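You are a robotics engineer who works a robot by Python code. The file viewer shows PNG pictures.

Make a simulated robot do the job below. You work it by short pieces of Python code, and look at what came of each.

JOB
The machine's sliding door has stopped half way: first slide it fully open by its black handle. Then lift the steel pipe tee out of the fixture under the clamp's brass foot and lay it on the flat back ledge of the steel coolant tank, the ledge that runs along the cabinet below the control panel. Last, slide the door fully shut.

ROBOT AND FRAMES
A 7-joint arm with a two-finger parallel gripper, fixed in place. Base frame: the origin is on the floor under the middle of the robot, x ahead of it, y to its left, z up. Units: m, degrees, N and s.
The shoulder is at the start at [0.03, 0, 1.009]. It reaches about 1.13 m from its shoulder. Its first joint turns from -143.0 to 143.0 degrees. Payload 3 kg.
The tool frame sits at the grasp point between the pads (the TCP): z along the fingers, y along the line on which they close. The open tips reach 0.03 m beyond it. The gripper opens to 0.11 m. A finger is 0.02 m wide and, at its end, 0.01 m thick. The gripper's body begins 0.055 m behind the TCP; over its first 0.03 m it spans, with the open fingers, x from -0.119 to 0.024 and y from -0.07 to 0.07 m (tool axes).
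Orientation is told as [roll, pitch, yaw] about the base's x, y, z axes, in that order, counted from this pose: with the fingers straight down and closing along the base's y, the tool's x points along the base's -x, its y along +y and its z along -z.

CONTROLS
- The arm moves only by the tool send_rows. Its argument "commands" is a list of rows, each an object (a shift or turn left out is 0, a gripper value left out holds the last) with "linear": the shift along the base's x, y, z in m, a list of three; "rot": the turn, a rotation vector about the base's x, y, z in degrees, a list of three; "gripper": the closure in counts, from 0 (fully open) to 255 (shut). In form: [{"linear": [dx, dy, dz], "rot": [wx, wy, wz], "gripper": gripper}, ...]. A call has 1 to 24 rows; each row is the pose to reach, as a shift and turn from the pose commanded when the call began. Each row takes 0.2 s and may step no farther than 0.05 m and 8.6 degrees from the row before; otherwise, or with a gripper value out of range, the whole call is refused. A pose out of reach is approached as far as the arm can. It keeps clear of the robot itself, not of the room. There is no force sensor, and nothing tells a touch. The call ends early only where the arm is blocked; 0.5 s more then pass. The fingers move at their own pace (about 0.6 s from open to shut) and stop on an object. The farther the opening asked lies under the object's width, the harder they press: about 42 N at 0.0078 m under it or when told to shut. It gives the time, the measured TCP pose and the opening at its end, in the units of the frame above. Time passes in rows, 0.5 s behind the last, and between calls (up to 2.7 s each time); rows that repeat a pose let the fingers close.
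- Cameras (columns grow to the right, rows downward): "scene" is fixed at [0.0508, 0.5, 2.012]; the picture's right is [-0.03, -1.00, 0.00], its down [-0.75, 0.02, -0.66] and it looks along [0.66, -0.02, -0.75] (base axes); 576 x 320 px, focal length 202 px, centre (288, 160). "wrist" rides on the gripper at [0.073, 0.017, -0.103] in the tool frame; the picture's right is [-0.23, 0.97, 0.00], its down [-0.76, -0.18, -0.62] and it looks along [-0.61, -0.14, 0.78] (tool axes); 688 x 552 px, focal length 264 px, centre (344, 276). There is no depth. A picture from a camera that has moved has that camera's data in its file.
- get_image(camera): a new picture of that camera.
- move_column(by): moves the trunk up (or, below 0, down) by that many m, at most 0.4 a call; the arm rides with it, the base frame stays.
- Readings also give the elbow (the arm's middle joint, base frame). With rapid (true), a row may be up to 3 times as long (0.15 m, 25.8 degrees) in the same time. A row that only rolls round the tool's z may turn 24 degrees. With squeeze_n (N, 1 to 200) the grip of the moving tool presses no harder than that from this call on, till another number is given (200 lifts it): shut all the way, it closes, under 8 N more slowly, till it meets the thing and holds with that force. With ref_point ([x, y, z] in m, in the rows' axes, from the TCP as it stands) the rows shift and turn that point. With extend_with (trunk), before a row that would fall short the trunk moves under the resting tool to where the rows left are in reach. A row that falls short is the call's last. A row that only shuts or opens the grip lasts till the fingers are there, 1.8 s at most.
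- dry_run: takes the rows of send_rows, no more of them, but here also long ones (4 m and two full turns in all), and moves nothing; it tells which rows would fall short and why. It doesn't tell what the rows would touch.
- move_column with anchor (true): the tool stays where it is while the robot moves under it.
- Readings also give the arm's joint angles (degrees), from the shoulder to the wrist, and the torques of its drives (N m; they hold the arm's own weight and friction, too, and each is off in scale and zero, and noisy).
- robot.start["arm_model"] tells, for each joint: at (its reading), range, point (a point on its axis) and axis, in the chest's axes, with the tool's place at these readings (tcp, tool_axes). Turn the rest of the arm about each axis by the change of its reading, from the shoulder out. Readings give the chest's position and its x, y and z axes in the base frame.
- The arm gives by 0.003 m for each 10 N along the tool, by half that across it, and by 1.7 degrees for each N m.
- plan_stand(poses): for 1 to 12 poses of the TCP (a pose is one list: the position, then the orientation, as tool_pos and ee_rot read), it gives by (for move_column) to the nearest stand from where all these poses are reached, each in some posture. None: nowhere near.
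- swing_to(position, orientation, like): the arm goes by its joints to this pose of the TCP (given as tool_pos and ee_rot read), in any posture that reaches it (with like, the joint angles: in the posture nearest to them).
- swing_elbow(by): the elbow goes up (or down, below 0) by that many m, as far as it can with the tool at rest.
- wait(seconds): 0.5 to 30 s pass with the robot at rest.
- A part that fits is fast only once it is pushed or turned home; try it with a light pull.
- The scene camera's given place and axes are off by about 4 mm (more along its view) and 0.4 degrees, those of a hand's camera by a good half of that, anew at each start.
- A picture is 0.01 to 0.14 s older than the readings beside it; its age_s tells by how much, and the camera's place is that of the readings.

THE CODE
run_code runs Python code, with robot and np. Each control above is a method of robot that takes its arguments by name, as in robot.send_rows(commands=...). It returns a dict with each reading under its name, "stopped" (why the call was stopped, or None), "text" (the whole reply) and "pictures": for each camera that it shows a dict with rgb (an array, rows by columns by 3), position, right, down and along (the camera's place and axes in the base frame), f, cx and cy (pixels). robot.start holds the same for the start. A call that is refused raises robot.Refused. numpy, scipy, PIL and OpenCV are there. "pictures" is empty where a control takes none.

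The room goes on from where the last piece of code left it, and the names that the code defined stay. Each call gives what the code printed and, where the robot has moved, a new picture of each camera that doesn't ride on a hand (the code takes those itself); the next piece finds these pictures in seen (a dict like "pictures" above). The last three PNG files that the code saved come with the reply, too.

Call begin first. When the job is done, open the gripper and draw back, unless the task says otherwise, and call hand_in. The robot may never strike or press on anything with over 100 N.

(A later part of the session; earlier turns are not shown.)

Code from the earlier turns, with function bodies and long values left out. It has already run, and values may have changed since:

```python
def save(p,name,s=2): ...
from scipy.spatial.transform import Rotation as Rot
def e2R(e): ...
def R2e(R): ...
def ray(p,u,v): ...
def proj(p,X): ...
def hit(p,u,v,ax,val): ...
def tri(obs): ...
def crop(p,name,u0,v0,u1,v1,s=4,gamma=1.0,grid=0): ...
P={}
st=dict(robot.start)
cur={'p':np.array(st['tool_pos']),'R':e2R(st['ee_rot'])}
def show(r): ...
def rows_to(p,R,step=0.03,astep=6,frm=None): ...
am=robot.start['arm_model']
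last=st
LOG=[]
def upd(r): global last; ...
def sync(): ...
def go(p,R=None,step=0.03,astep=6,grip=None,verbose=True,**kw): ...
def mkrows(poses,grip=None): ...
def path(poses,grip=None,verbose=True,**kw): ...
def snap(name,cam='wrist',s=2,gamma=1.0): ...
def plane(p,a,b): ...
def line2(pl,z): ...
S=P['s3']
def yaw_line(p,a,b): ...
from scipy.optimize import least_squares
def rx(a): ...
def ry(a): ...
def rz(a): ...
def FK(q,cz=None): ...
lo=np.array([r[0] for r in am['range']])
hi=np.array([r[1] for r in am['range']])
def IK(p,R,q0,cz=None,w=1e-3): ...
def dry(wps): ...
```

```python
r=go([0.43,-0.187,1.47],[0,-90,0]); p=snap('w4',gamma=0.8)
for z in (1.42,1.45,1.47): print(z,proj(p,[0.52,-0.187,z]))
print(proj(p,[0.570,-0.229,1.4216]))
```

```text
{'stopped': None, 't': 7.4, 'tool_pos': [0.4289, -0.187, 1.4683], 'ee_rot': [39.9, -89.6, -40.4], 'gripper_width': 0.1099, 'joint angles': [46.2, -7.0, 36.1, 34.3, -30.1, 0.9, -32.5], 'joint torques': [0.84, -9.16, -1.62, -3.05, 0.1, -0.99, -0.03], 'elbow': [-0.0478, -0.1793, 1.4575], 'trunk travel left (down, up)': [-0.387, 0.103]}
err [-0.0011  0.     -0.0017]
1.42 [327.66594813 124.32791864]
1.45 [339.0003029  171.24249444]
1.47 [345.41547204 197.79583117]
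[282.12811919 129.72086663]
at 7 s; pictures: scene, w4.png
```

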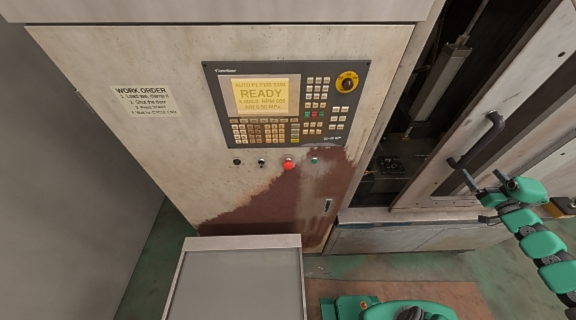

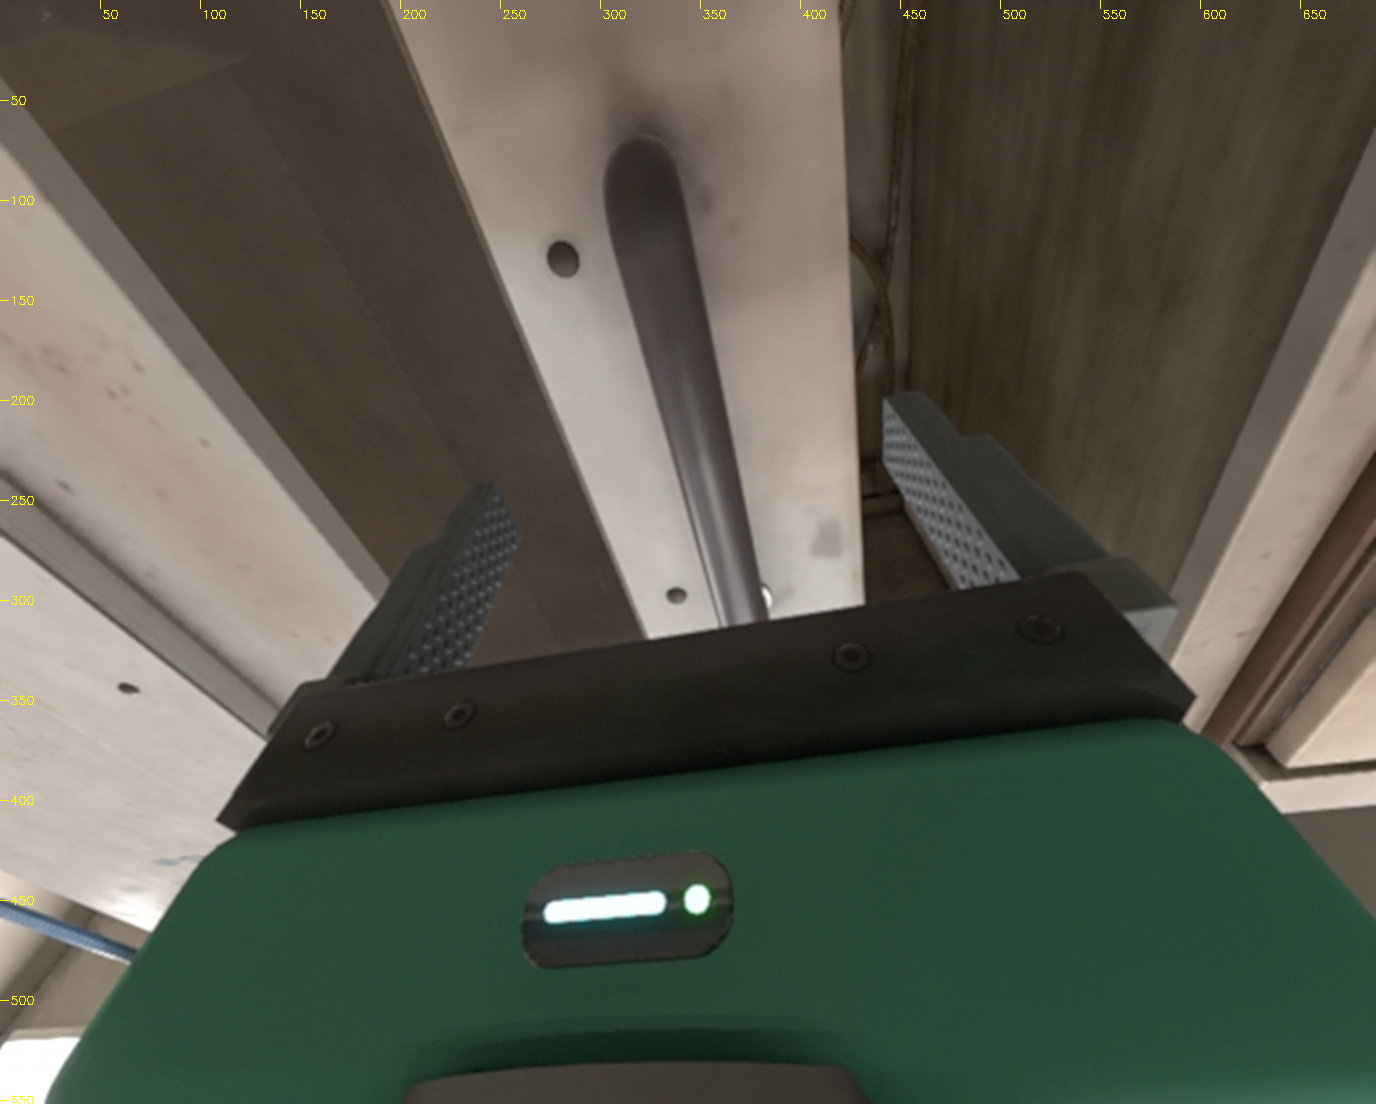

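```python
obs=[(P['w2'],293,215,-1),(P['w2'],322,205,1),(P['w2'],328,316,-1),(P['w2'],350,313,1),(P['w3'],486.5,207,-1),(P['w3'],525,200,1),(P['w3'],522.5,235,1),(P['w4'],311,150,-1),(P['w4'],352,140,1),(P['w4'],359.5,310,-1),(P['w4'],383,305,1)]
def f(x):
    o_=[]
    for p,u,v,sg in obs:
        o,d=ray(p,u,v); d2=d[:2]/np.linalg.norm(d[:2]); n=np.array([-d2[1],d2[0]])
        o_.append((o[:2]-x[:2])@n-sg*x[2])
    return o_
s_=least_squares(f,[0.52,-0.187,0.01]);print(s_.x,np.round(s_.fun,4))
print(tri([(P['w2'],277,201.5),(P['w3'],445,198.5),(P['w4'],281.7,129.5)]))
r=robot.move_column(by=-0.09,anchor=True); upd(r); show(r)
print(dry([([0.52,-0.187,1.47],[0,-90,0]),([0.52,-0.35,1.47],[0,-90,0]),([0.52,-0.5,1.47],[0,-90,0]),([0.52,-0.55,1.47],[0,-90,0])]))
```

```text
[ 0.52042165 -0.18755157  0.01295336] [-0.0011  0.0004  0.0016 -0.0001  0.0006 -0.0004  0.0001 -0.0015  0.0008
  0.0004 -0.0008]
(array([ 0.56998627, -0.22932714,  1.42151251]), [array([-0.1,  0.2]), array([ 0.1, -0.4]), array([0. , 0.2])])
{'stopped': None, 't': 9.3, 'tool_pos': [0.4296, -0.1874, 1.4684], 'ee_rot': [40.7, -89.6, -41.0], 'gripper_width': 0.1099, 'joint angles': [27.2, -8.8, 27.6, 29.0, -20.5, 4.0, -27.2], 'joint torques': [0.57, -6.94, -3.72, -5.87, 0.23, -0.69, -0.03], 'elbow': [-0.0417, -0.1664, 1.4333], 'trunk travel left (down, up)': [-0.297, 0.193]}
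every row is in reach
at 9 s; pictures: scene
```

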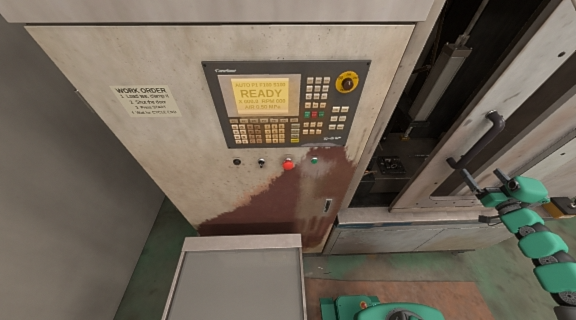

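```python
r=go([0.519,-0.1876,1.48],[0,-90,0],step=0.015); snap('w5',s=1,gamma=0.8)
def grip(g,n=3,**kw):
    r=robot.send_rows(commands=[{'gripper':g}]*n,**kw); upd(r); show(r); print('err',np.round(np.array(r['tool_pos'])-cur['p'],4)); return r
r=grip(255,6,squeeze_n=40); snap('w6',s=1,gamma=0.8)
```

```text
{'stopped': None, 't': 10.9, 'tool_pos': [0.5179, -0.1855, 1.4763], 'ee_rot': [40.3, -89.7, -40.6], 'gripper_width': 0.1099, 'joint angles': [13.9, -5.4, 22.7, 26.4, -17.9, 2.0, -25.0], 'joint torques': [0.23, -7.46, -4.23, -4.78, 0.08, -0.7, 0.01], 'elbow': [0.0448, -0.174, 1.456], 'trunk travel left (down, up)': [-0.297, 0.193]}
err [-0.0011  0.0021 -0.0037]
{'stopped': None, 't': 12.8, 'tool_pos': [0.519, -0.1862, 1.4757], 'ee_rot': [16.1, -89.7, -16.5], 'gripper_width': 0.0267, 'joint angles': [13.8, -5.4, 22.6, 26.3, -18.0, 2.1, -25.1], 'joint torques': [-0.87, -9.25, -4.3, 1.92, 0.29, 1.5, 0.06], 'elbow': [0.0448, -0.174, 1.456], 'trunk travel left (down, up)': [-0.297, 0.193]}
err [ 0.      0.0014 -0.0043]
at 13 s; pictures: scene, w5.png, w6.png
```

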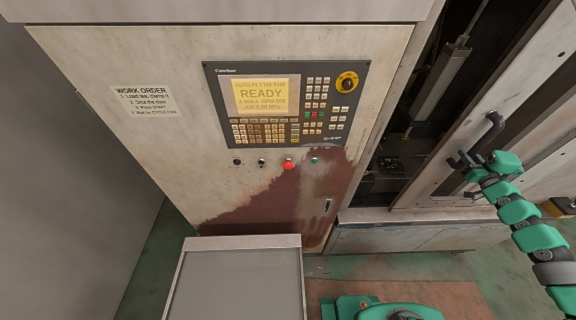

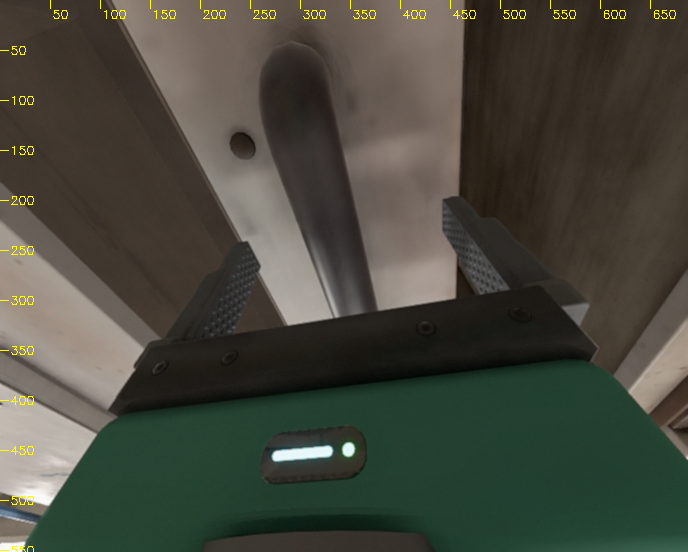

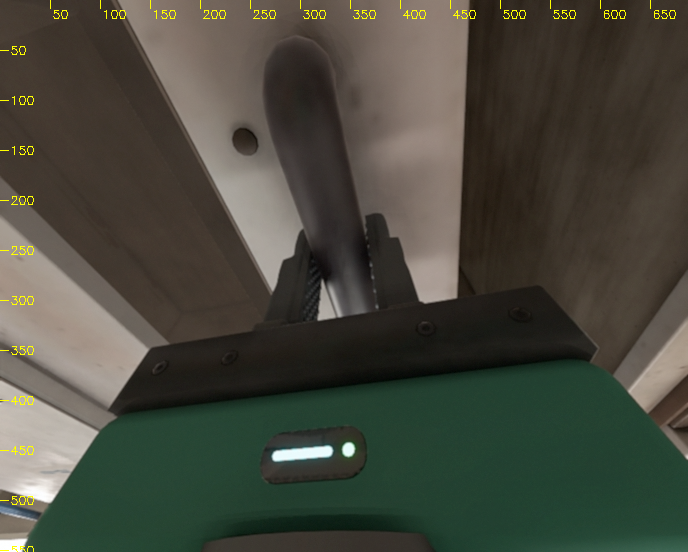

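```python
def rep(r):
    e=np.array(r['tool_pos'])-cur['p']; rv=Rot.from_matrix(e2R(r['ee_rot'])@cur['R'].T).as_rotvec(degrees=True)
    print('cmd',cur['p'].round(4),'err mm',(e*1000).round(1),'rot',rv.round(1),'w',r['gripper_width'],'q',r['joint angles'],'tau',r['joint torques'],r['stopped'] or '')
    return e,rv
for y in (-0.195,-0.205,-0.22,-0.25):
    r=go([0.519,y,1.48],step=0.005,verbose=False); e,rv=rep(r)
    if abs(e[1])>0.009: break
snap('w7',s=1,gamma=0.8)
```

```text
cmd [ 0.519 -0.195  1.48 ] err mm [ 0.   8.7 -4.3] rot [ 0.1  0.4 -0.1] w 0.0267 q [13.7, -5.4, 22.9, 26.2, -18.2, 2.3, -25.4] tau [7.71, -1.28, -3.89, -24.54, -0.12, -5.85, 0.14] 
cmd [ 0.519 -0.205  1.48 ] err mm [-0.9  6.  -3.5] rot [0.  0.5 0.1] w 0.0267 q [13.2, -5.2, 24.2, 25.5, -19.4, 3.0, -26.9] tau [5.97, -13.61, -2.92, -34.85, -0.26, -11.03, -0.03] 
cmd [ 0.519 -0.22   1.48 ] err mm [-0.3  8.4 -2.8] rot [0.  0.6 0.3] w 0.0267 q [12.7, -5.1, 25.4, 24.9, -20.4, 3.7, -28.3] tau [8.42, -14.72, -4.29, -41.75, -0.27, -12.47, 0.11] 
cmd [ 0.519 -0.25   1.48 ] err mm [-1.2  6.9 -3.6] rot [0.  0.9 0.5] w 0.0267 q [10.9, -4.9, 28.0, 23.3, -22.5, 5.4, -31.8] tau [8.92, -18.25, -5.96, -46.34, -0.4, -14.79, 0.13]
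at 17 s; pictures: scene, w7.png
```

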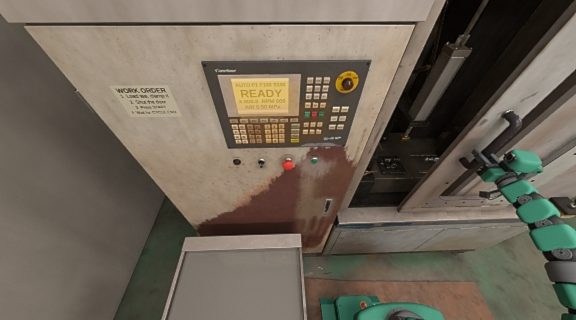

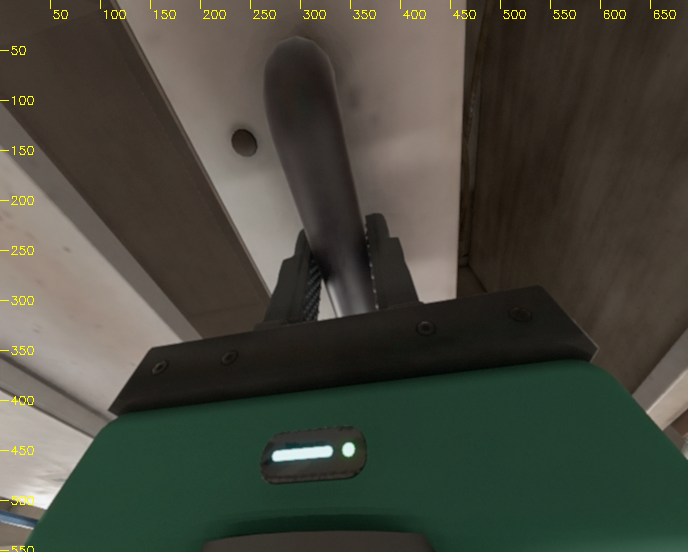

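```python
def Jac(q,cz=None):
    q=np.array(q,float);_,p,R=FK(q,cz);J=np.zeros((6,7))
    for i in range(7):
        d=q.copy();d[i]+=0.01;_,p2,R2=FK(d,cz)
        J[:3,i]=(p2-p)/np.radians(0.01);J[3:,i]=Rot.from_matrix(R2@R.T).as_rotvec()/np.radians(0.01)
    return J
tau0=np.array([0.23,-7.46,-4.23,-4.78,0.08,-0.7,0.01])
def force(r,tau0=tau0,n=3):
    J=Jac(r['joint angles']); t=np.array(r['joint torques'])-tau0
    W=1/np.array([0.5,2,1.5,2,0.15,0.5,0.05])
    A=J[:n].T*W[:,None]
    F=np.linalg.lstsq(A,t*W,rcond=None)[0]
    return F.round(1),(t-J[:n].T@F).round(1)
for r in LOG[-5:]: print(force(r),force(r,n=6))
print(Jac(last['joint angles']).round(2))
```

```text
(array([-2.8,  3.5, -1.5]), array([ 0.1,  0.2,  0.2,  0.3,  0.1, -0. ,  0. ])) (array([-3.3,  3. , -2.3,  0.1, -0.3,  0.3]), array([ 0. ,  0.1, -0.3,  0.1,  0.1, -0. , -0. ]))
(array([  1. , -15. ,  -0.3]), array([ 0.4,  0.4, -1.5,  1.7,  0.2, -0.2,  0.1])) (array([  0. , -12.6,  -1.7,   0.1,  -0.2,  -1.2]), array([ 0.1,  0.3, -1. ,  0.2,  0.2, -0. , -0. ]))
(array([  2.7, -12.8,   7.9]), array([ 0. , -0.1,  0.7,  0.5, -0. , -0.1, -0. ])) (array([  2. , -13.3,   6.7,  -0. ,  -0.5,   0.4]), array([-0. , -0. ,  0.1, -0. , -0. ,  0. ,  0. ]))
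(array([  0.3, -16.3,   7.8]), array([ 0.3,  0.7, -1.1,  0.4,  0.2, -0. ,  0.1])) (array([  0.2, -15.9,   7.7,   0.1,   0. ,  -0.3]), array([ 0.2,  0.5, -1.1,  0.2,  0.1, -0. , -0. ]))
(array([  0.2, -17.1,  10.1]), array([ 0.4,  1.3, -1.9,  0.3,  0.2, -0. ,  0.1])) (array([  0.4, -16.7,  10.5,   0.1,   0.2,  -0.3]), array([ 0.3,  1. , -1.7,  0.5,  0.1, -0. , -0. ]))
[[-0.24  1.17  0.04  0.51 -0.    0.01  0.  ]
 [-0.49 -0.23 -0.16  1.74  0.06  0.42  0.  ]
 [ 0.   -1.6  -0.25 -1.21  0.04 -0.68  0.  ]
 [-0.    0.57  1.9  -0.4   0.96 -0.    1.  ]
 [-0.    2.95 -0.37  2.36 -0.14  2.55  0.01]
 [-1.   -0.    0.51  3.21  0.22  1.59 -0.01]]
at 17 s; pictures: none, as the robot has not moved
```

```python
def slide(dy,ylim,Fmax=32,z=1.478,x=0.519,every=4):
    k=0
    while (cur['p'][1]-ylim)*np.sign(dy)<0:
        r=go([x,cur['p'][1]+dy,z],step=0.004,verbose=False); F,res=force(r); k+=1
        e=(np.array(r['tool_pos'])-cur['p'])*1000
        stop=abs(F[1])>Fmax or np.linalg.norm(F)>50 or abs(e[1])>15 or r['stopped']
        if k%every==0 or stop: print(r['tool_pos'],'err',e.round(1),'F',F,'w',r['gripper_width'],r['joint angles'])
        if stop: print('stop');return True
    return False
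slide(-0.006,-0.56,every=2)
snap('w8',s=1,gamma=0.8)
```

```text
[0.5187, -0.2534, 1.4752] err [-0.3  8.6 -2.8] F [ -2.6 -15.2   1.2] w 0.0267 [10.2, -4.8, 28.9, 22.7, -23.2, 5.8, -33.1]
[0.5188, -0.2677, 1.476] err [-0.2  6.3 -2. ] F [ -2.7 -14.    5.5] w 0.0267 [9.0, -4.8, 29.8, 21.9, -23.9, 6.6, -34.7]
[0.5184, -0.279, 1.4764] err [-0.6  7.  -1.6] F [ -0.8 -14.5   5.3] w 0.0267 [7.9, -4.7, 30.6, 21.2, -24.4, 7.1, -36.1]
[0.5197, -0.2909, 1.4768] err [ 0.7  7.1 -1.2] F [ -1.4 -15.9   5.1] w 0.0267 [6.5, -4.7, 31.3, 20.4, -24.9, 7.8, -37.6]
[0.5184, -0.3044, 1.4769] err [-0.6  5.6 -1.1] F [  0.2 -15.    6.3] w 0.0267 [4.9, -4.7, 32.0, 19.5, -25.2, 8.5, -39.2]
[0.5193, -0.3143, 1.4765] err [ 0.3  7.7 -1.5] F [ -0.7 -15.3   3.9] w 0.0266 [3.4, -4.7, 32.6, 18.6, -25.4, 9.2, -40.7]
[0.5187, -0.3257, 1.4761] err [-0.3  8.3 -1.9] F [  0.5 -16.6   7.3] w 0.0267 [1.9, -4.7, 33.0, 17.8, -25.5, 9.8, -42.2]
[0.5188, -0.3385, 1.4762] err [-0.2  7.5 -1.8] F [  1.6 -15.7   5.8] w 0.0267 [1.3, -4.2, 32.8, 16.7, -21.5, 10.7, -46.1]
[0.5189, -0.35, 1.4758] err [-0.1  8.  -2.2] F [ -0.8 -17.3   1.9] w 0.0267 [2.0, -3.7, 32.6, 16.2, -17.0, 11.2, -49.8]
[0.5189, -0.3641, 1.4764] err [-0.1  5.9 -1.6] F [  0.9 -15.2   5.6] w 0.0267 [-0.3, -3.5, 32.9, 14.8, -16.7, 12.3, -51.6]
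[0.5185, -0.3743, 1.4757] err [-0.5  7.7 -2.3] F [ -2.5 -16.8   4.9] w 0.0267 [0.4, -2.8, 32.3, 14.1, -12.0, 12.9, -54.6]
[0.5186, -0.3872, 1.4766] err [-0.4  6.8 -1.4] F [ -0.2 -17.9   8. ] w 0.0267 [-1.5, -2.5, 32.5, 12.8, -11.5, 13.9, -56.2]
[0.5188, -0.3958, 1.477] err [-0.2 10.2 -1. ] F [  1.1 -22.1   5.9] w 0.0267 [-3.2, -2.2, 32.7, 11.7, -10.9, 14.8, -57.4]
[0.5198, -0.4068, 1.4758] err [ 0.8 11.2 -2.2] F [  1.6 -21.7   7.8] w 0.0267 [-5.0, -1.9, 32.8, 10.5, -10.1, 15.8, -58.8]
STOP t: 40.4
tool_pos: [0.5199, -0.4068, 1.4758]
ee_rot: [0.2, -89.4, 0.5]
gripper_width: 0.0267
joint angles: [-4.8, -1.9, 32.7, 10.6, -10.2, 15.7, -58.7]
joint torques: [5.04, -9.55, -10.2, -22.33, 0.6, -8.73, -0.13]
elbow: [0.0979, -0.2827, 1.397]
joints allow a turn about the tool's z of: [250.0, -160.0]
trunk travel left (down, up): [-0.296, 0.194]
chest position: [0.0011, 0.0012, 1.0037]
chest axes: [[1.0, 0.0001, -0.0001], [-0.0001, 1.0, -0.0009], [0.0001, 0.0009, 1.0]]
stopped in row 2: the arm was blocked; the commanded pose is now the measured one
[0.5199, -0.4068, 1.4758] err [0. 0. 0.] F [ 1.1 -8.2  6.8] w 0.0267 [-4.8, -1.9, 32.7, 10.6, -10.2, 15.7, -58.7]
stop
at 40 s; pictures: scene, w8.png
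```

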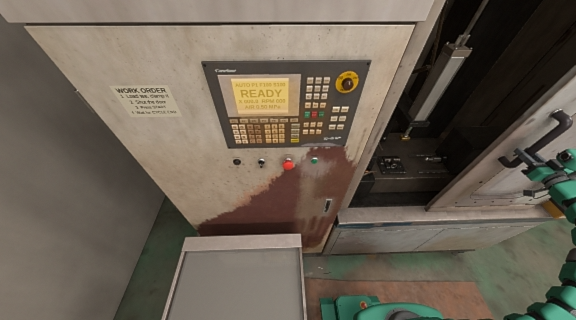

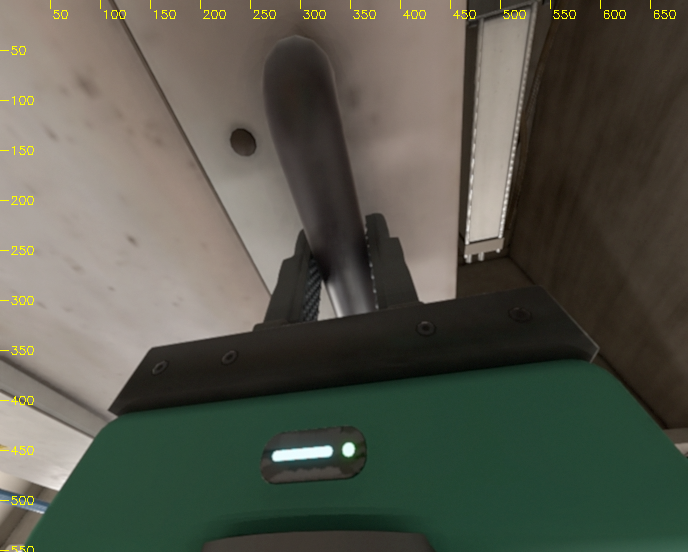

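```python
for r in LOG[-8:]: print(r['tool_pos'],force(r)[0],r['joint torques'])
pl=[plane(P['w2'],(0,20),(183,303)),plane(P['w3'],(208,0),(318,320)),plane(P['w4'],(0,39),(194,290))]
for z in (1.3,1.5): print('jamb inner',line2(pl,z))
pl=[plane(P['w2'],(0,45),(175,316)),plane(P['w3'],(193,0),(310,322)),plane(P['w4'],(0,70),(186,299))]
for z in (1.3,1.5): print('jamb outer',line2(pl,z))
pl=[plane(P['w2'],(622,0),(569,278)),plane(P['w4'],(688,65),(577,290)),plane(P['w1'],(420,15),(459,195))]
for z in (1.3,1.5): print('left jamb inner',line2(pl,z))
pl=[plane(P['w2'],(647,0),(580,285)),plane(P['w4'],(688,125),(588,300)),plane(P['w1'],(424,15),(466,195))]
for z in (1.3,1.5): print('left jamb outer',line2(pl,z))
p=snap('s8','scene',0); crop(p,'c.png',330,0,576,260,5,0.7,20)
```

```text
[0.5185, -0.3743, 1.4757] [ -2.5 -16.8   4.9] [10.59, -11.82, -6.07, -39.72, -0.62, -13.75, 0.05]
[0.519, -0.3778, 1.4755] [ -1.2 -17.7   5.2] [10.52, -10.92, -5.94, -40.98, -0.67, -14.46, 0.02]
[0.5186, -0.3872, 1.4766] [ -0.2 -17.9   8. ] [10.1, -13.37, -8.25, -42.94, -0.29, -15.62, -0.02]
[0.5192, -0.3915, 1.4754] [  2.8 -18.7   8.6] [9.5, -10.59, -8.47, -40.75, -0.25, -16.37, 0.11]
[0.5188, -0.3958, 1.477] [  1.1 -22.1   5.9] [11.78, -9.11, -5.54, -46.92, -1.01, -17.56, 0.05]
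[0.5183, -0.4026, 1.4762] [ -0.5 -21.4   5.8] [12.18, -10.71, -6.03, -46.67, -0.96, -17.19, 0.13]
[0.5198, -0.4068, 1.4758] [  1.6 -21.7   7.8] [11.27, -11.05, -6.67, -48.15, -0.62, -17.96, -0.13]
[0.5199, -0.4068, 1.4758] [ 1.1 -8.2  6.8] [5.04, -9.55, -10.2, -22.33, 0.6, -8.73, -0.13]
jamb inner [ 0.61301087 -0.44255255]
jamb inner [ 0.62207263 -0.4496935 ]
jamb outer [ 0.6065209  -0.45522636]
jamb outer [ 0.60321233 -0.45400579]
left jamb inner [0.60903658 0.11367916]
left jamb inner [0.61688229 0.11508704]
left jamb outer [0.57883964 0.11075372]
left jamb outer [0.59484012 0.11733978]
at 40 s; pictures: c.png
```

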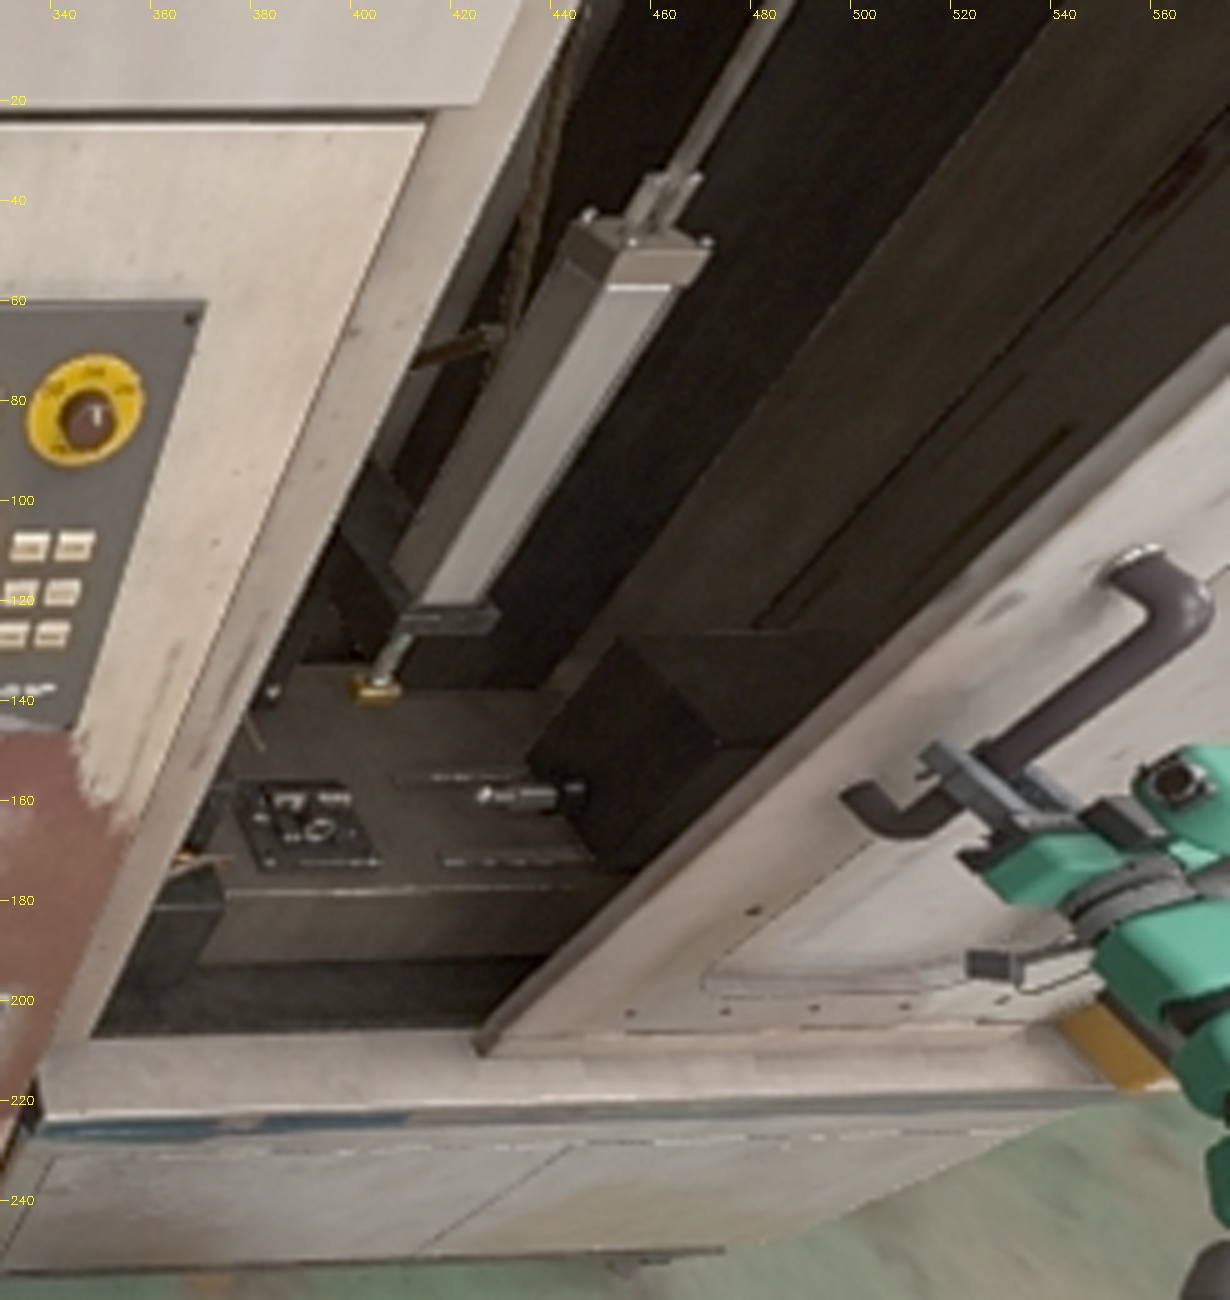

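```python
cur['R']=e2R([0,-90,0])
for i in range(10):
    r=go([0.519,cur['p'][1]-0.003,1.477],step=0.005,verbose=False); F,res=force(r)
    print(r['tool_pos'],((np.array(r['tool_pos'])-cur['p'])*1000).round(1),F,r['joint torques'])
    if r['stopped'] or abs(F[1])>45: break
```

```text
[0.5199, -0.4068, 1.4758] [ 0.9  3.  -1.2] [  4.  -14.9  11.3] [7.42, -12.57, -12.36, -31.78, 0.68, -14.99, 0.08]
[0.52, -0.4068, 1.4759] [ 1.   6.  -1.1] [  2.6 -20.4  11.5] [10.53, -17.86, -9.77, -40.28, 0.08, -19.13, -0.1]
[0.52, -0.4068, 1.4759] [ 1.   9.  -1.1] [  4.9 -26.7  12.2] [12.48, -16.08, -7.91, -52.06, -0.43, -23.35, -0.12]
STOP t: 42.7
tool_pos: [0.5201, -0.4068, 1.4759]
ee_rot: [-3.7, -89.2, 5.5]
gripper_width: 0.0267
joint angles: [-5.9, -1.8, 32.7, 9.9, -9.6, 16.5, -59.5]
joint torques: [4.44, -8.05, -10.58, -17.35, 0.58, -7.33, 0.07]
elbow: [0.1016, -0.2813, 1.3986]
joints allow a turn about the tool's z of: [250.0, -120.0]
trunk travel left (down, up): [-0.296, 0.194]
chest position: [0.0016, 0.0005, 1.0043]
chest axes: [[1.0, 0.0001, -0.0001], [-0.0001, 1.0, -0.0007], [0.0001, 0.0007, 1.0]]
stopped in row 1: the arm was blocked; the commanded pose is now the measured one
[0.5201, -0.4068, 1.4759] [0. 0. 0.] [ 1.1 -6.7  5.8] [4.44, -8.05, -10.58, -17.35, 0.58, -7.33, 0.07]
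at 43 s; pictures: scene
```

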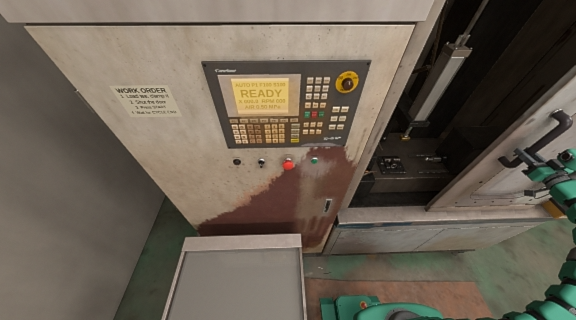

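```python
S=P['s8']
print('door corner',hit(S,426.5,211,0,0.571),hit(S,426.5,211,2,0.95))
print('box',tri([(S,541.5,203.5),(P['w0'],25,291)]),tri([(S,555,218),(P['w0'],0,270)]))
print('sill left front',tri([(S,339,223.5),(P['w0'],448,167.5)]))
print('jamb bottom',tri([(S,348.5,207.5),(P['w0'],424,213.5)]))
print('door corner start',tri([(P['s3'],389.5,211.5),(P['w0'],324,219)]))
crop(P['s8'],'c.png',470,150,576,240,10,0.8,10)
crop(P['w0'],'d.png',0,200,200,450,5,0.8,20)
```

```text
door corner [ 0.571      -0.31999317  0.93718441] [ 0.56479738 -0.31021597  0.95      ]
box (array([ 0.54699331, -0.89197195,  1.0321589 ]), [array([0.1, 0.3]), array([0.2, 0.7])]) (array([ 0.49023204, -0.9616314 ,  0.98548089]), [array([-0.1, -0.9]), array([-0.4, -1.8])])
sill left front (array([0.52996187, 0.1901182 , 0.89383173]), [array([0. , 0.1]), array([0.1, 0.2])])
jamb bottom (array([0.61384289, 0.12350943, 0.92781247]), [array([-0. , -0.2]), array([-0.1, -0.6])])
door corner start (array([ 0.58976539, -0.12491694,  0.89985176]), [array([0.1, 0.5]), array([0.3, 1. ])])
at 43 s; pictures: c.png, d.png
```

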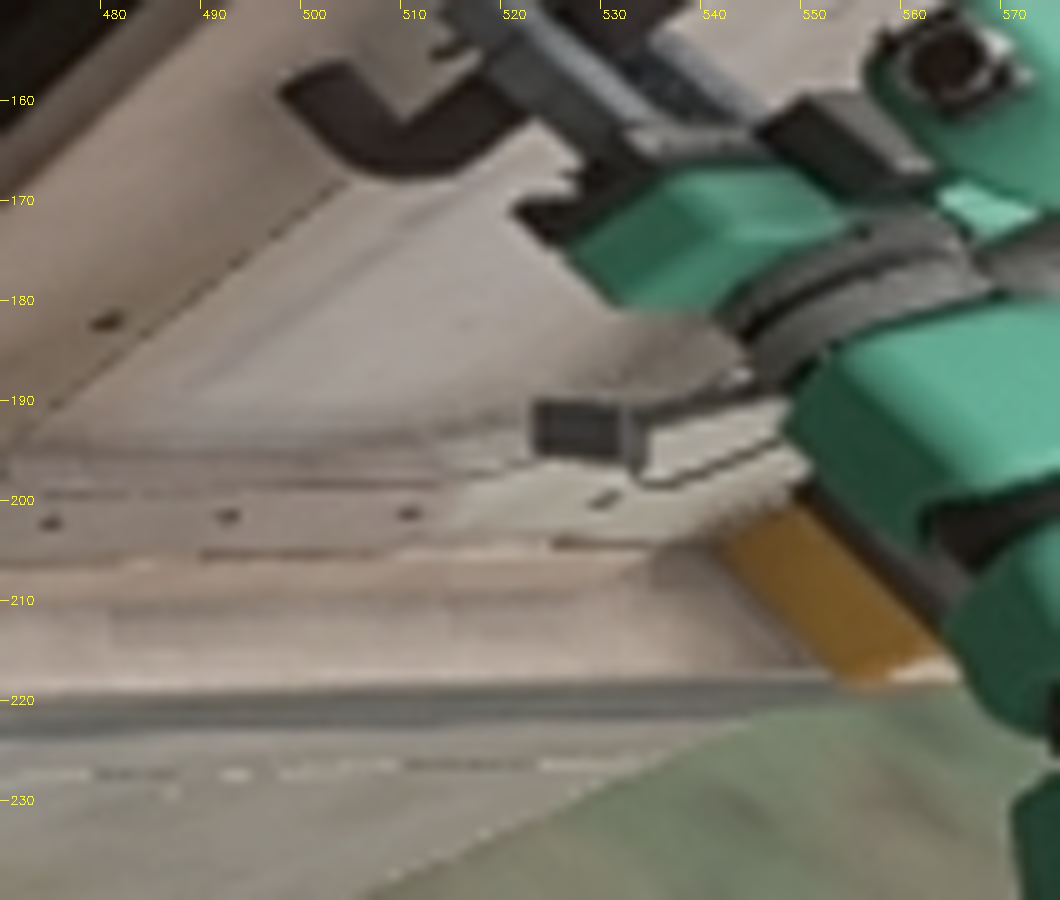

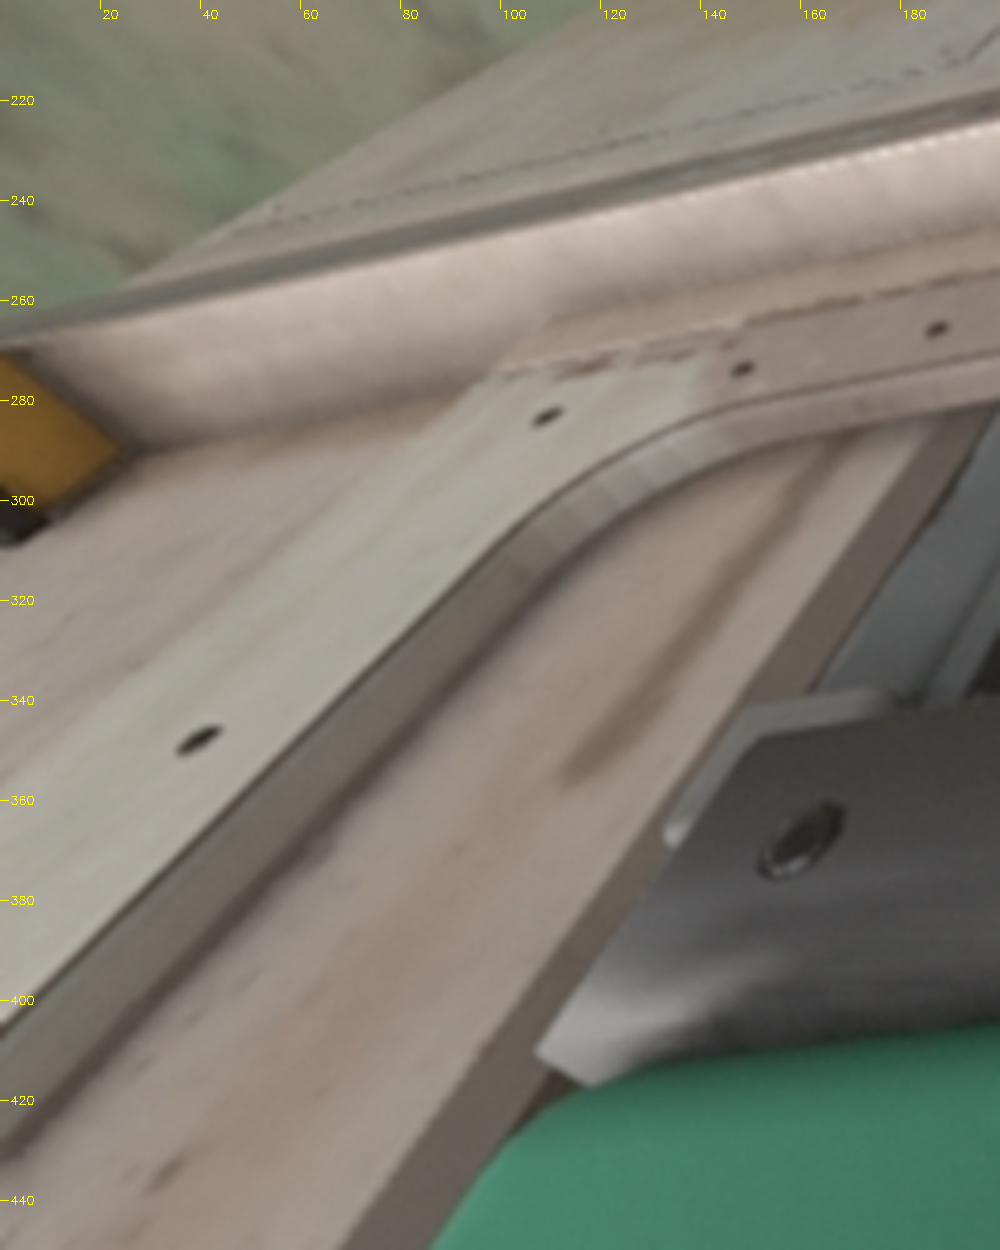

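```python
W=P['w0']
print('door right bottom',hit(W,97,274.5,0,0.57),hit(W,110,264,0,0.57),'door left bottom',hit(W,324,219,0,0.57),hit(W,323,227,0,0.57))
for z in (0.9,0.92,0.94): print(z,'box',hit(W,25,291,2,z),hit(W,2,270,2,z),'sill front',hit(W,448,167.5,2,z),'door corners',hit(W,110,264,2,z),hit(W,324,219,2,z))
print('right screws',hit(W,39.7,348,0,0.57),hit(W,109.5,283,0,0.57),hit(W,148.5,274,0,0.57),hit(W,187.5,265.7,0,0.57),hit(W,270,249,0,0.57),hit(W,248,312.5,0,0.57))
```

```text
door right bottom [ 0.57       -0.7474347   0.97481564] [ 0.57       -0.74512675  0.9275546 ] door left bottom [ 0.57       -0.1178471   0.93610403] [ 0.57       -0.1176842   0.97738555]
0.9 box [ 0.61108591 -1.12613814  0.9       ] [ 0.52766918 -1.11230009  0.9       ] sill front [0.52717094 0.18814354 0.9       ] door corners [ 0.58254301 -0.77909616  0.9       ] [ 0.58667146 -0.12484456  0.9       ]
0.92 box [ 0.60107524 -1.09045962  0.92      ] [ 0.52030793 -1.07706109  0.92      ] sill front [0.51982551 0.18207895 0.92      ] door corners [ 0.5734389  -0.75444009  0.92      ] [ 0.57743623 -0.12096828  0.92      ]
0.94 box [ 0.59106457 -1.05478111  0.94      ] [ 0.51294667 -1.04182208  0.94      ] sill front [0.51248007 0.17601436 0.94      ] door corners [ 0.56433478 -0.72978403  0.94      ] [ 0.56820099 -0.11709201  0.94      ]
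right screws [ 0.57       -0.65696691  1.2254852 ] [ 0.57       -0.6589907   1.03416876] [ 0.57       -0.55182637  1.02937562] [ 0.57       -0.44665039  1.02809825] [ 0.57       -0.23779802  1.02946795] [ 0.57       -0.23033278  1.22601987]
at 43 s; pictures: none, as the robot has not moved
```

```python
cur['R']=cur['R']
r=go([0.519,cur['p'][1]-0.02,1.476],[0,-90,0],step=0.05,verbose=False); F,res=force(r)
print(r['tool_pos'],((np.array(r['tool_pos'])-cur['p'])*1000).round(1),F,r['joint torques'])
```

```text
STOP t: 43.6
tool_pos: [0.5202, -0.4068, 1.4759]
ee_rot: [-3.3, -89.2, 5.3]
gripper_width: 0.0267
joint angles: [-6.2, -1.8, 32.8, 9.8, -9.5, 16.7, -59.7]
joint torques: [4.25, -7.76, -10.64, -15.58, 0.69, -7.01, 0.02]
elbow: [0.0998, -0.2831, 1.3966]
joints allow a turn about the tool's z of: [250.0, -120.0]
trunk travel left (down, up): [-0.296, 0.194]
chest position: [0.0016, 0.0005, 1.0042]
chest axes: [[1.0, 0.0001, 0.0], [-0.0001, 1.0, -0.0008], [0.0, 0.0008, 1.0]]
stopped in row 1: the arm was blocked; the commanded pose is now the measured one
[0.5202, -0.4068, 1.4759] [0. 0. 0.] [ 1.2 -6.1  5.9] [4.25, -7.76, -10.64, -15.58, 0.69, -7.01, 0.02]
at 44 s; pictures: scene
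```

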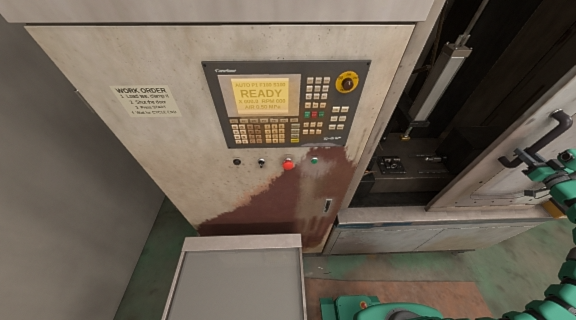

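```python
r=go([0.519,-0.35,1.477],[0,-90,0],step=0.006,verbose=False); F,res=force(r)
print(r['tool_pos'],((np.array(r['tool_pos'])-cur['p'])*1000).round(1),F,r['joint torques'],r['joint angles'])
r=go([0.519,-0.435,1.477],[0,-90,0],step=0.011,verbose=False); F,res=force(r)
print(r['tool_pos'],((np.array(r['tool_pos'])-cur['p'])*1000).round(1),F,r['joint torques'],r['joint angles'])
```

```text
[0.5191, -0.3602, 1.4765] [  0.1 -10.2  -0.5] [-4.3 12.3  7.1] [-2.79, -18.58, -15.42, 10.35, 2.37, 3.42, 0.04] [3.4, -3.2, 32.0, 16.2, -12.8, 10.8, -52.4]
STOP t: 48.0
tool_pos: [0.521, -0.4072, 1.4764]
ee_rot: [-1.6, -89.9, 3.0]
gripper_width: 0.0267
joint angles: [-2.8, -1.2, 32.4, 10.6, -5.5, 16.0, -61.1]
joint torques: [6.68, -4.92, -7.2, -22.41, 0.09, -9.5, 0.09]
elbow: [0.099, -0.28, 1.3983]
joints allow a turn about the tool's z of: [250.0, -120.0]
trunk travel left (down, up): [-0.296, 0.194]
chest position: [0.0002, 0.0012, 1.0026]
chest axes: [[1.0, 0.0, -0.0001], [0.0, 1.0, -0.0011], [0.0001, 0.0011, 1.0]]
stopped in row 8: the arm was blocked; the commanded pose is now the measured one
[0.521, -0.4072, 1.4764] [0. 0. 0.] [  1.3 -10.7   4.4] [6.68, -4.92, -7.2, -22.41, 0.09, -9.5, 0.09] [-2.8, -1.2, 32.4, 10.6, -5.5, 16.0, -61.1]
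at 48 s; pictures: scene
```

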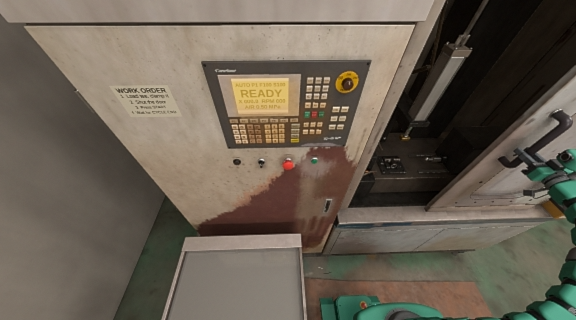

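```python
snap('w9',s=0)
r=grip(0,4)
r=go([0.42,-0.405,1.476],[0,-90,0],step=0.02); p=snap('w10',s=1,gamma=0.8)
print(proj(p,[0.570,-0.2293-0.2205,1.4215]))
```

```text
{'stopped': None, 't': 49.6, 'tool_pos': [0.5204, -0.4123, 1.4756], 'ee_rot': [22.7, -89.8, -21.5], 'gripper_width': 0.1095, 'joint angles': [-3.2, -1.1, 32.5, 10.4, -5.4, 16.1, -61.4], 'joint torques': [0.11, -8.4, -13.39, -1.88, 1.7, -0.48, 0.01], 'elbow': [0.1002, -0.2783, 1.3977], 'trunk travel left (down, up)': [-0.296, 0.194]}
err [-0.0006 -0.0051 -0.0008]
{'stopped': None, 't': 51.3, 'tool_pos': [0.4161, -0.4096, 1.4767], 'ee_rot': [114.7, -89.4, -114.6], 'gripper_width': 0.1095, 'joint angles': [20.0, -2.7, 31.8, 15.9, 2.8, 16.0, -63.9], 'joint torques': [0.29, -10.93, -10.44, -1.61, 1.82, -0.84, 0.02], 'elbow': [0.0005, -0.2703, 1.4037], 'trunk travel left (down, up)': [-0.296, 0.194]}
err [-0.0039 -0.0046  0.0007]
[283.29895636 111.19921208]
at 51 s; pictures: scene, w10.png
```

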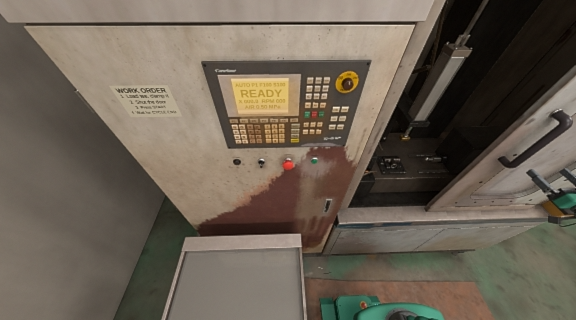

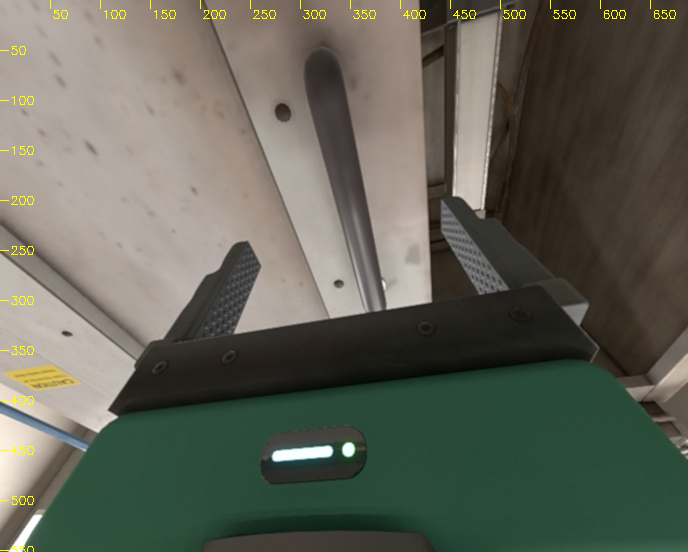

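```python
S=snap('s10','scene',0)
print('foot',tri([(S,405,138),(P['w1'],297,234.5)]))
print('ring',tri([(S,393.7,165.8),(P['w1'],277,153)]))
print('plate front left',tri([(S,382,174),(P['w1'],301,123)]))
print('cyl bottom front left',tri([(S,411.5,126),(P['w1'],319,278)]))
print('left box front top',tri([(S,374.5,180.5),(P['w1'],322,101)]))
crop(S,'c.png',350,110,470,200,10,0.6,10)
crop(P['w1'],'d.png',240,60,440,330,5,0.6,20)
```

```text
foot (array([ 0.86201069, -0.18342677,  1.24927422]), [array([ 1.1, -0.5]), array([ 1.5, -1.9])])
ring (array([ 0.83576258, -0.19426107,  1.04139086]), [array([ 1.2, -0.9]), array([ 1.6, -3.3])])
plate front left (array([ 0.79734915, -0.11591605,  1.01105562]), [array([ 0.9, -0.9]), array([ 1.2, -3.5])])
cyl bottom front left (array([ 0.812122  , -0.13624135,  1.3742327 ]), [array([ 0.6, -0.2]), array([ 0.8, -0.9])])
left box front top (array([ 0.75218561, -0.05450363,  1.0097771 ]), [array([ 0.9, -1.1]), array([ 1.3, -4.6])])
at 51 s; pictures: c.png, d.png
```

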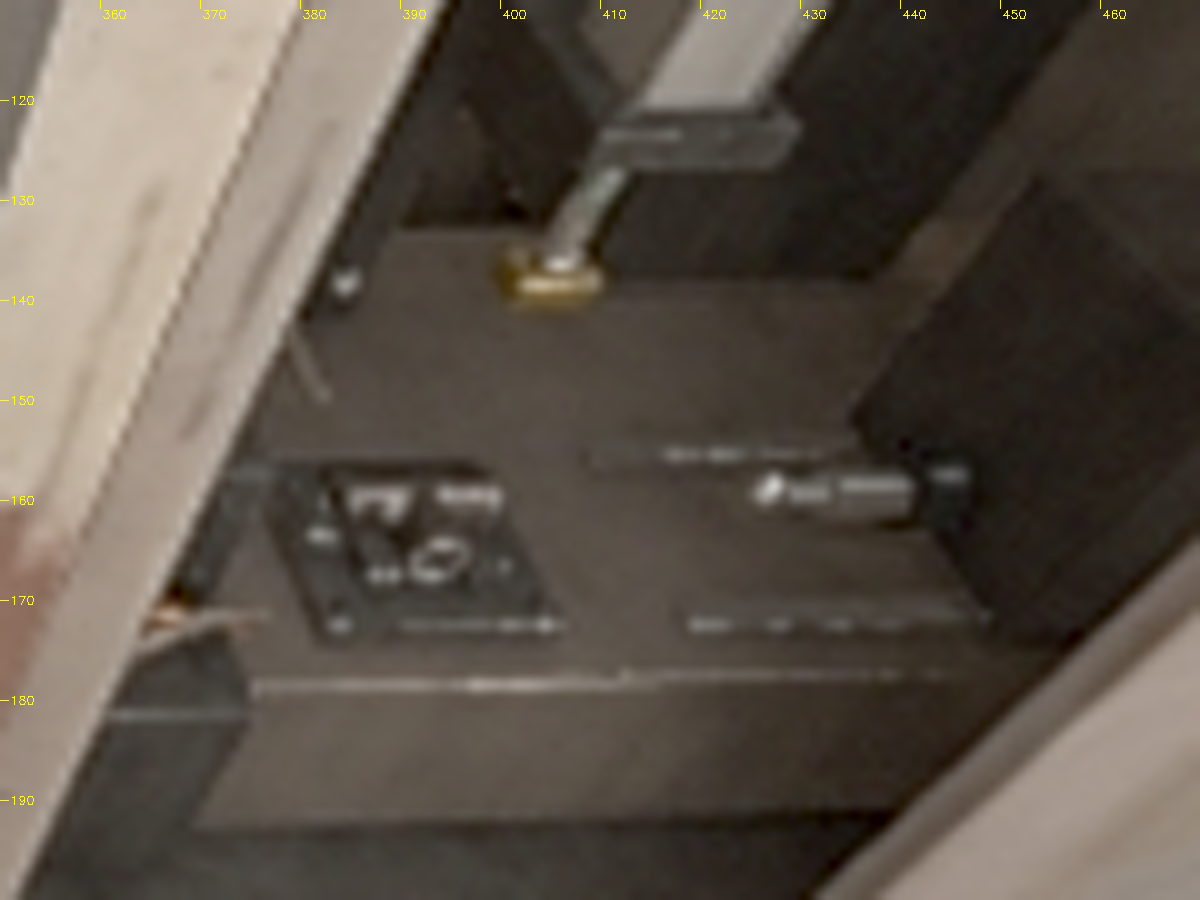

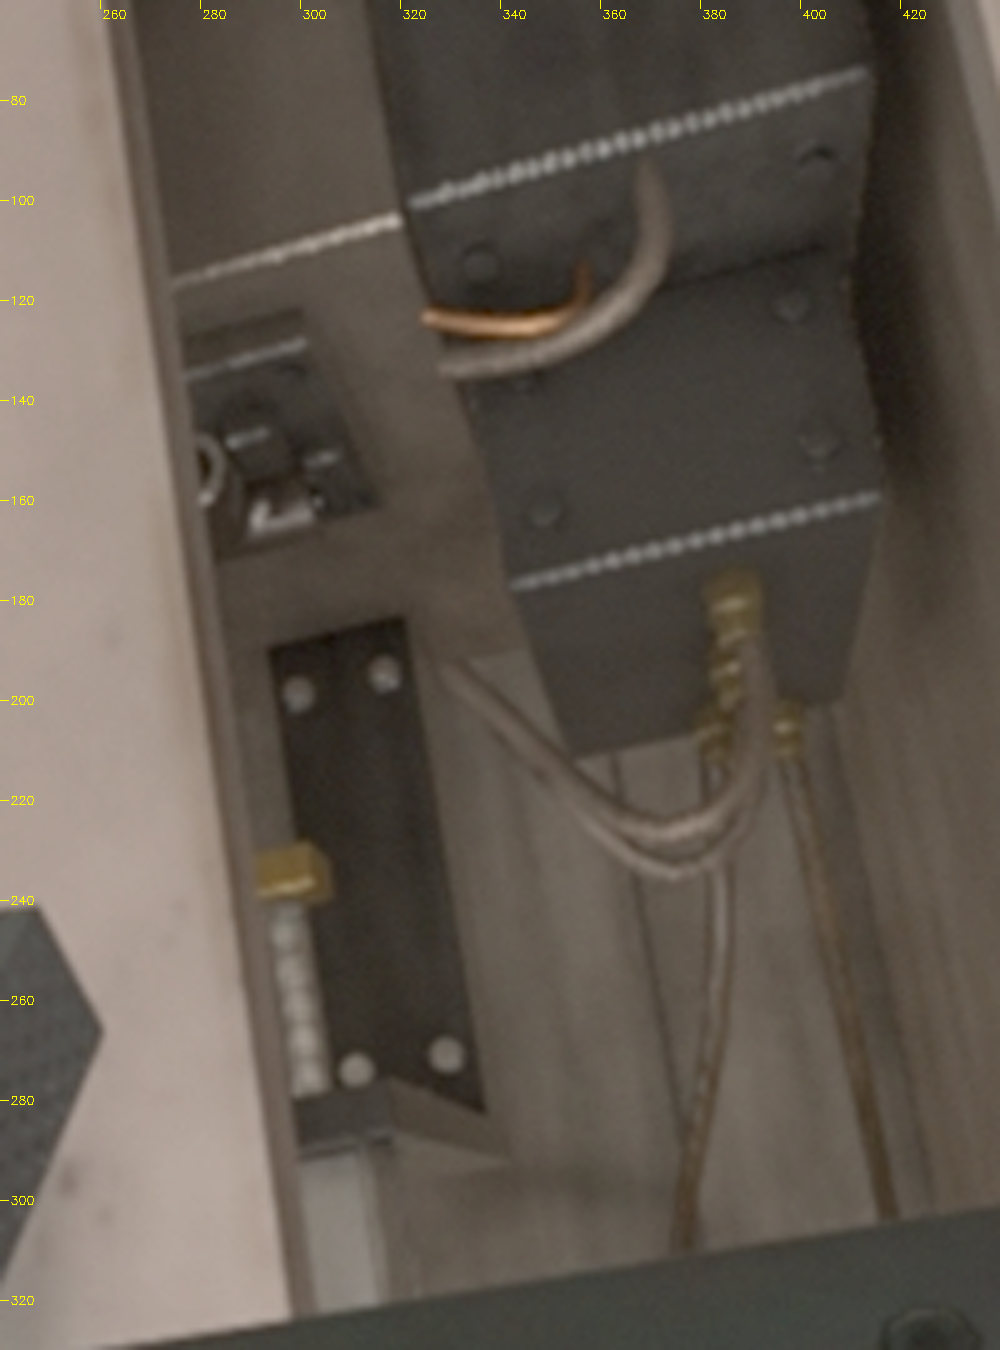

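```python
print(dry([([0.42,-0.2,1.42],[0,-75,0]),([0.48,-0.17,1.30],[0,-40,0]),([0.52,-0.03,1.28],[0,-35,-20])]))
r=go([0.42,-0.2,1.42],[0,-75,0])
r=go([0.48,-0.17,1.30],[0,-40,0]); snap('w11',gamma=0.65); snap('s11','scene',0)
```

```text
every row is in reach
{'stopped': None, 't': 53.4, 'tool_pos': [0.4199, -0.2016, 1.4208], 'ee_rot': [0.4, -75.0, -0.7], 'gripper_width': 0.1095, 'joint angles': [33.0, -7.5, 20.3, 27.7, 4.6, 9.5, -43.2], 'joint torques': [-0.04, -7.57, -2.78, -4.95, 0.77, -0.8, -0.04], 'elbow': [-0.0357, -0.1309, 1.4663], 'trunk travel left (down, up)': [-0.296, 0.194]}
err [-0.0001 -0.0016  0.0008]
{'stopped': None, 't': 55.5, 'tool_pos': [0.4787, -0.1755, 1.2999], 'ee_rot': [0.5, -39.8, -0.6], 'gripper_width': 0.1095, 'joint angles': [26.0, -2.0, 5.0, 24.1, 9.7, 18.1, -31.0], 'joint torques': [0.45, -10.94, -0.74, -6.4, 0.75, -0.6, -0.04], 'elbow': [0.1063, -0.0848, 1.5083], 'trunk travel left (down, up)': [-0.296, 0.194]}
err [-0.0013 -0.0055 -0.0001]
at 56 s; pictures: scene, w11.png
```

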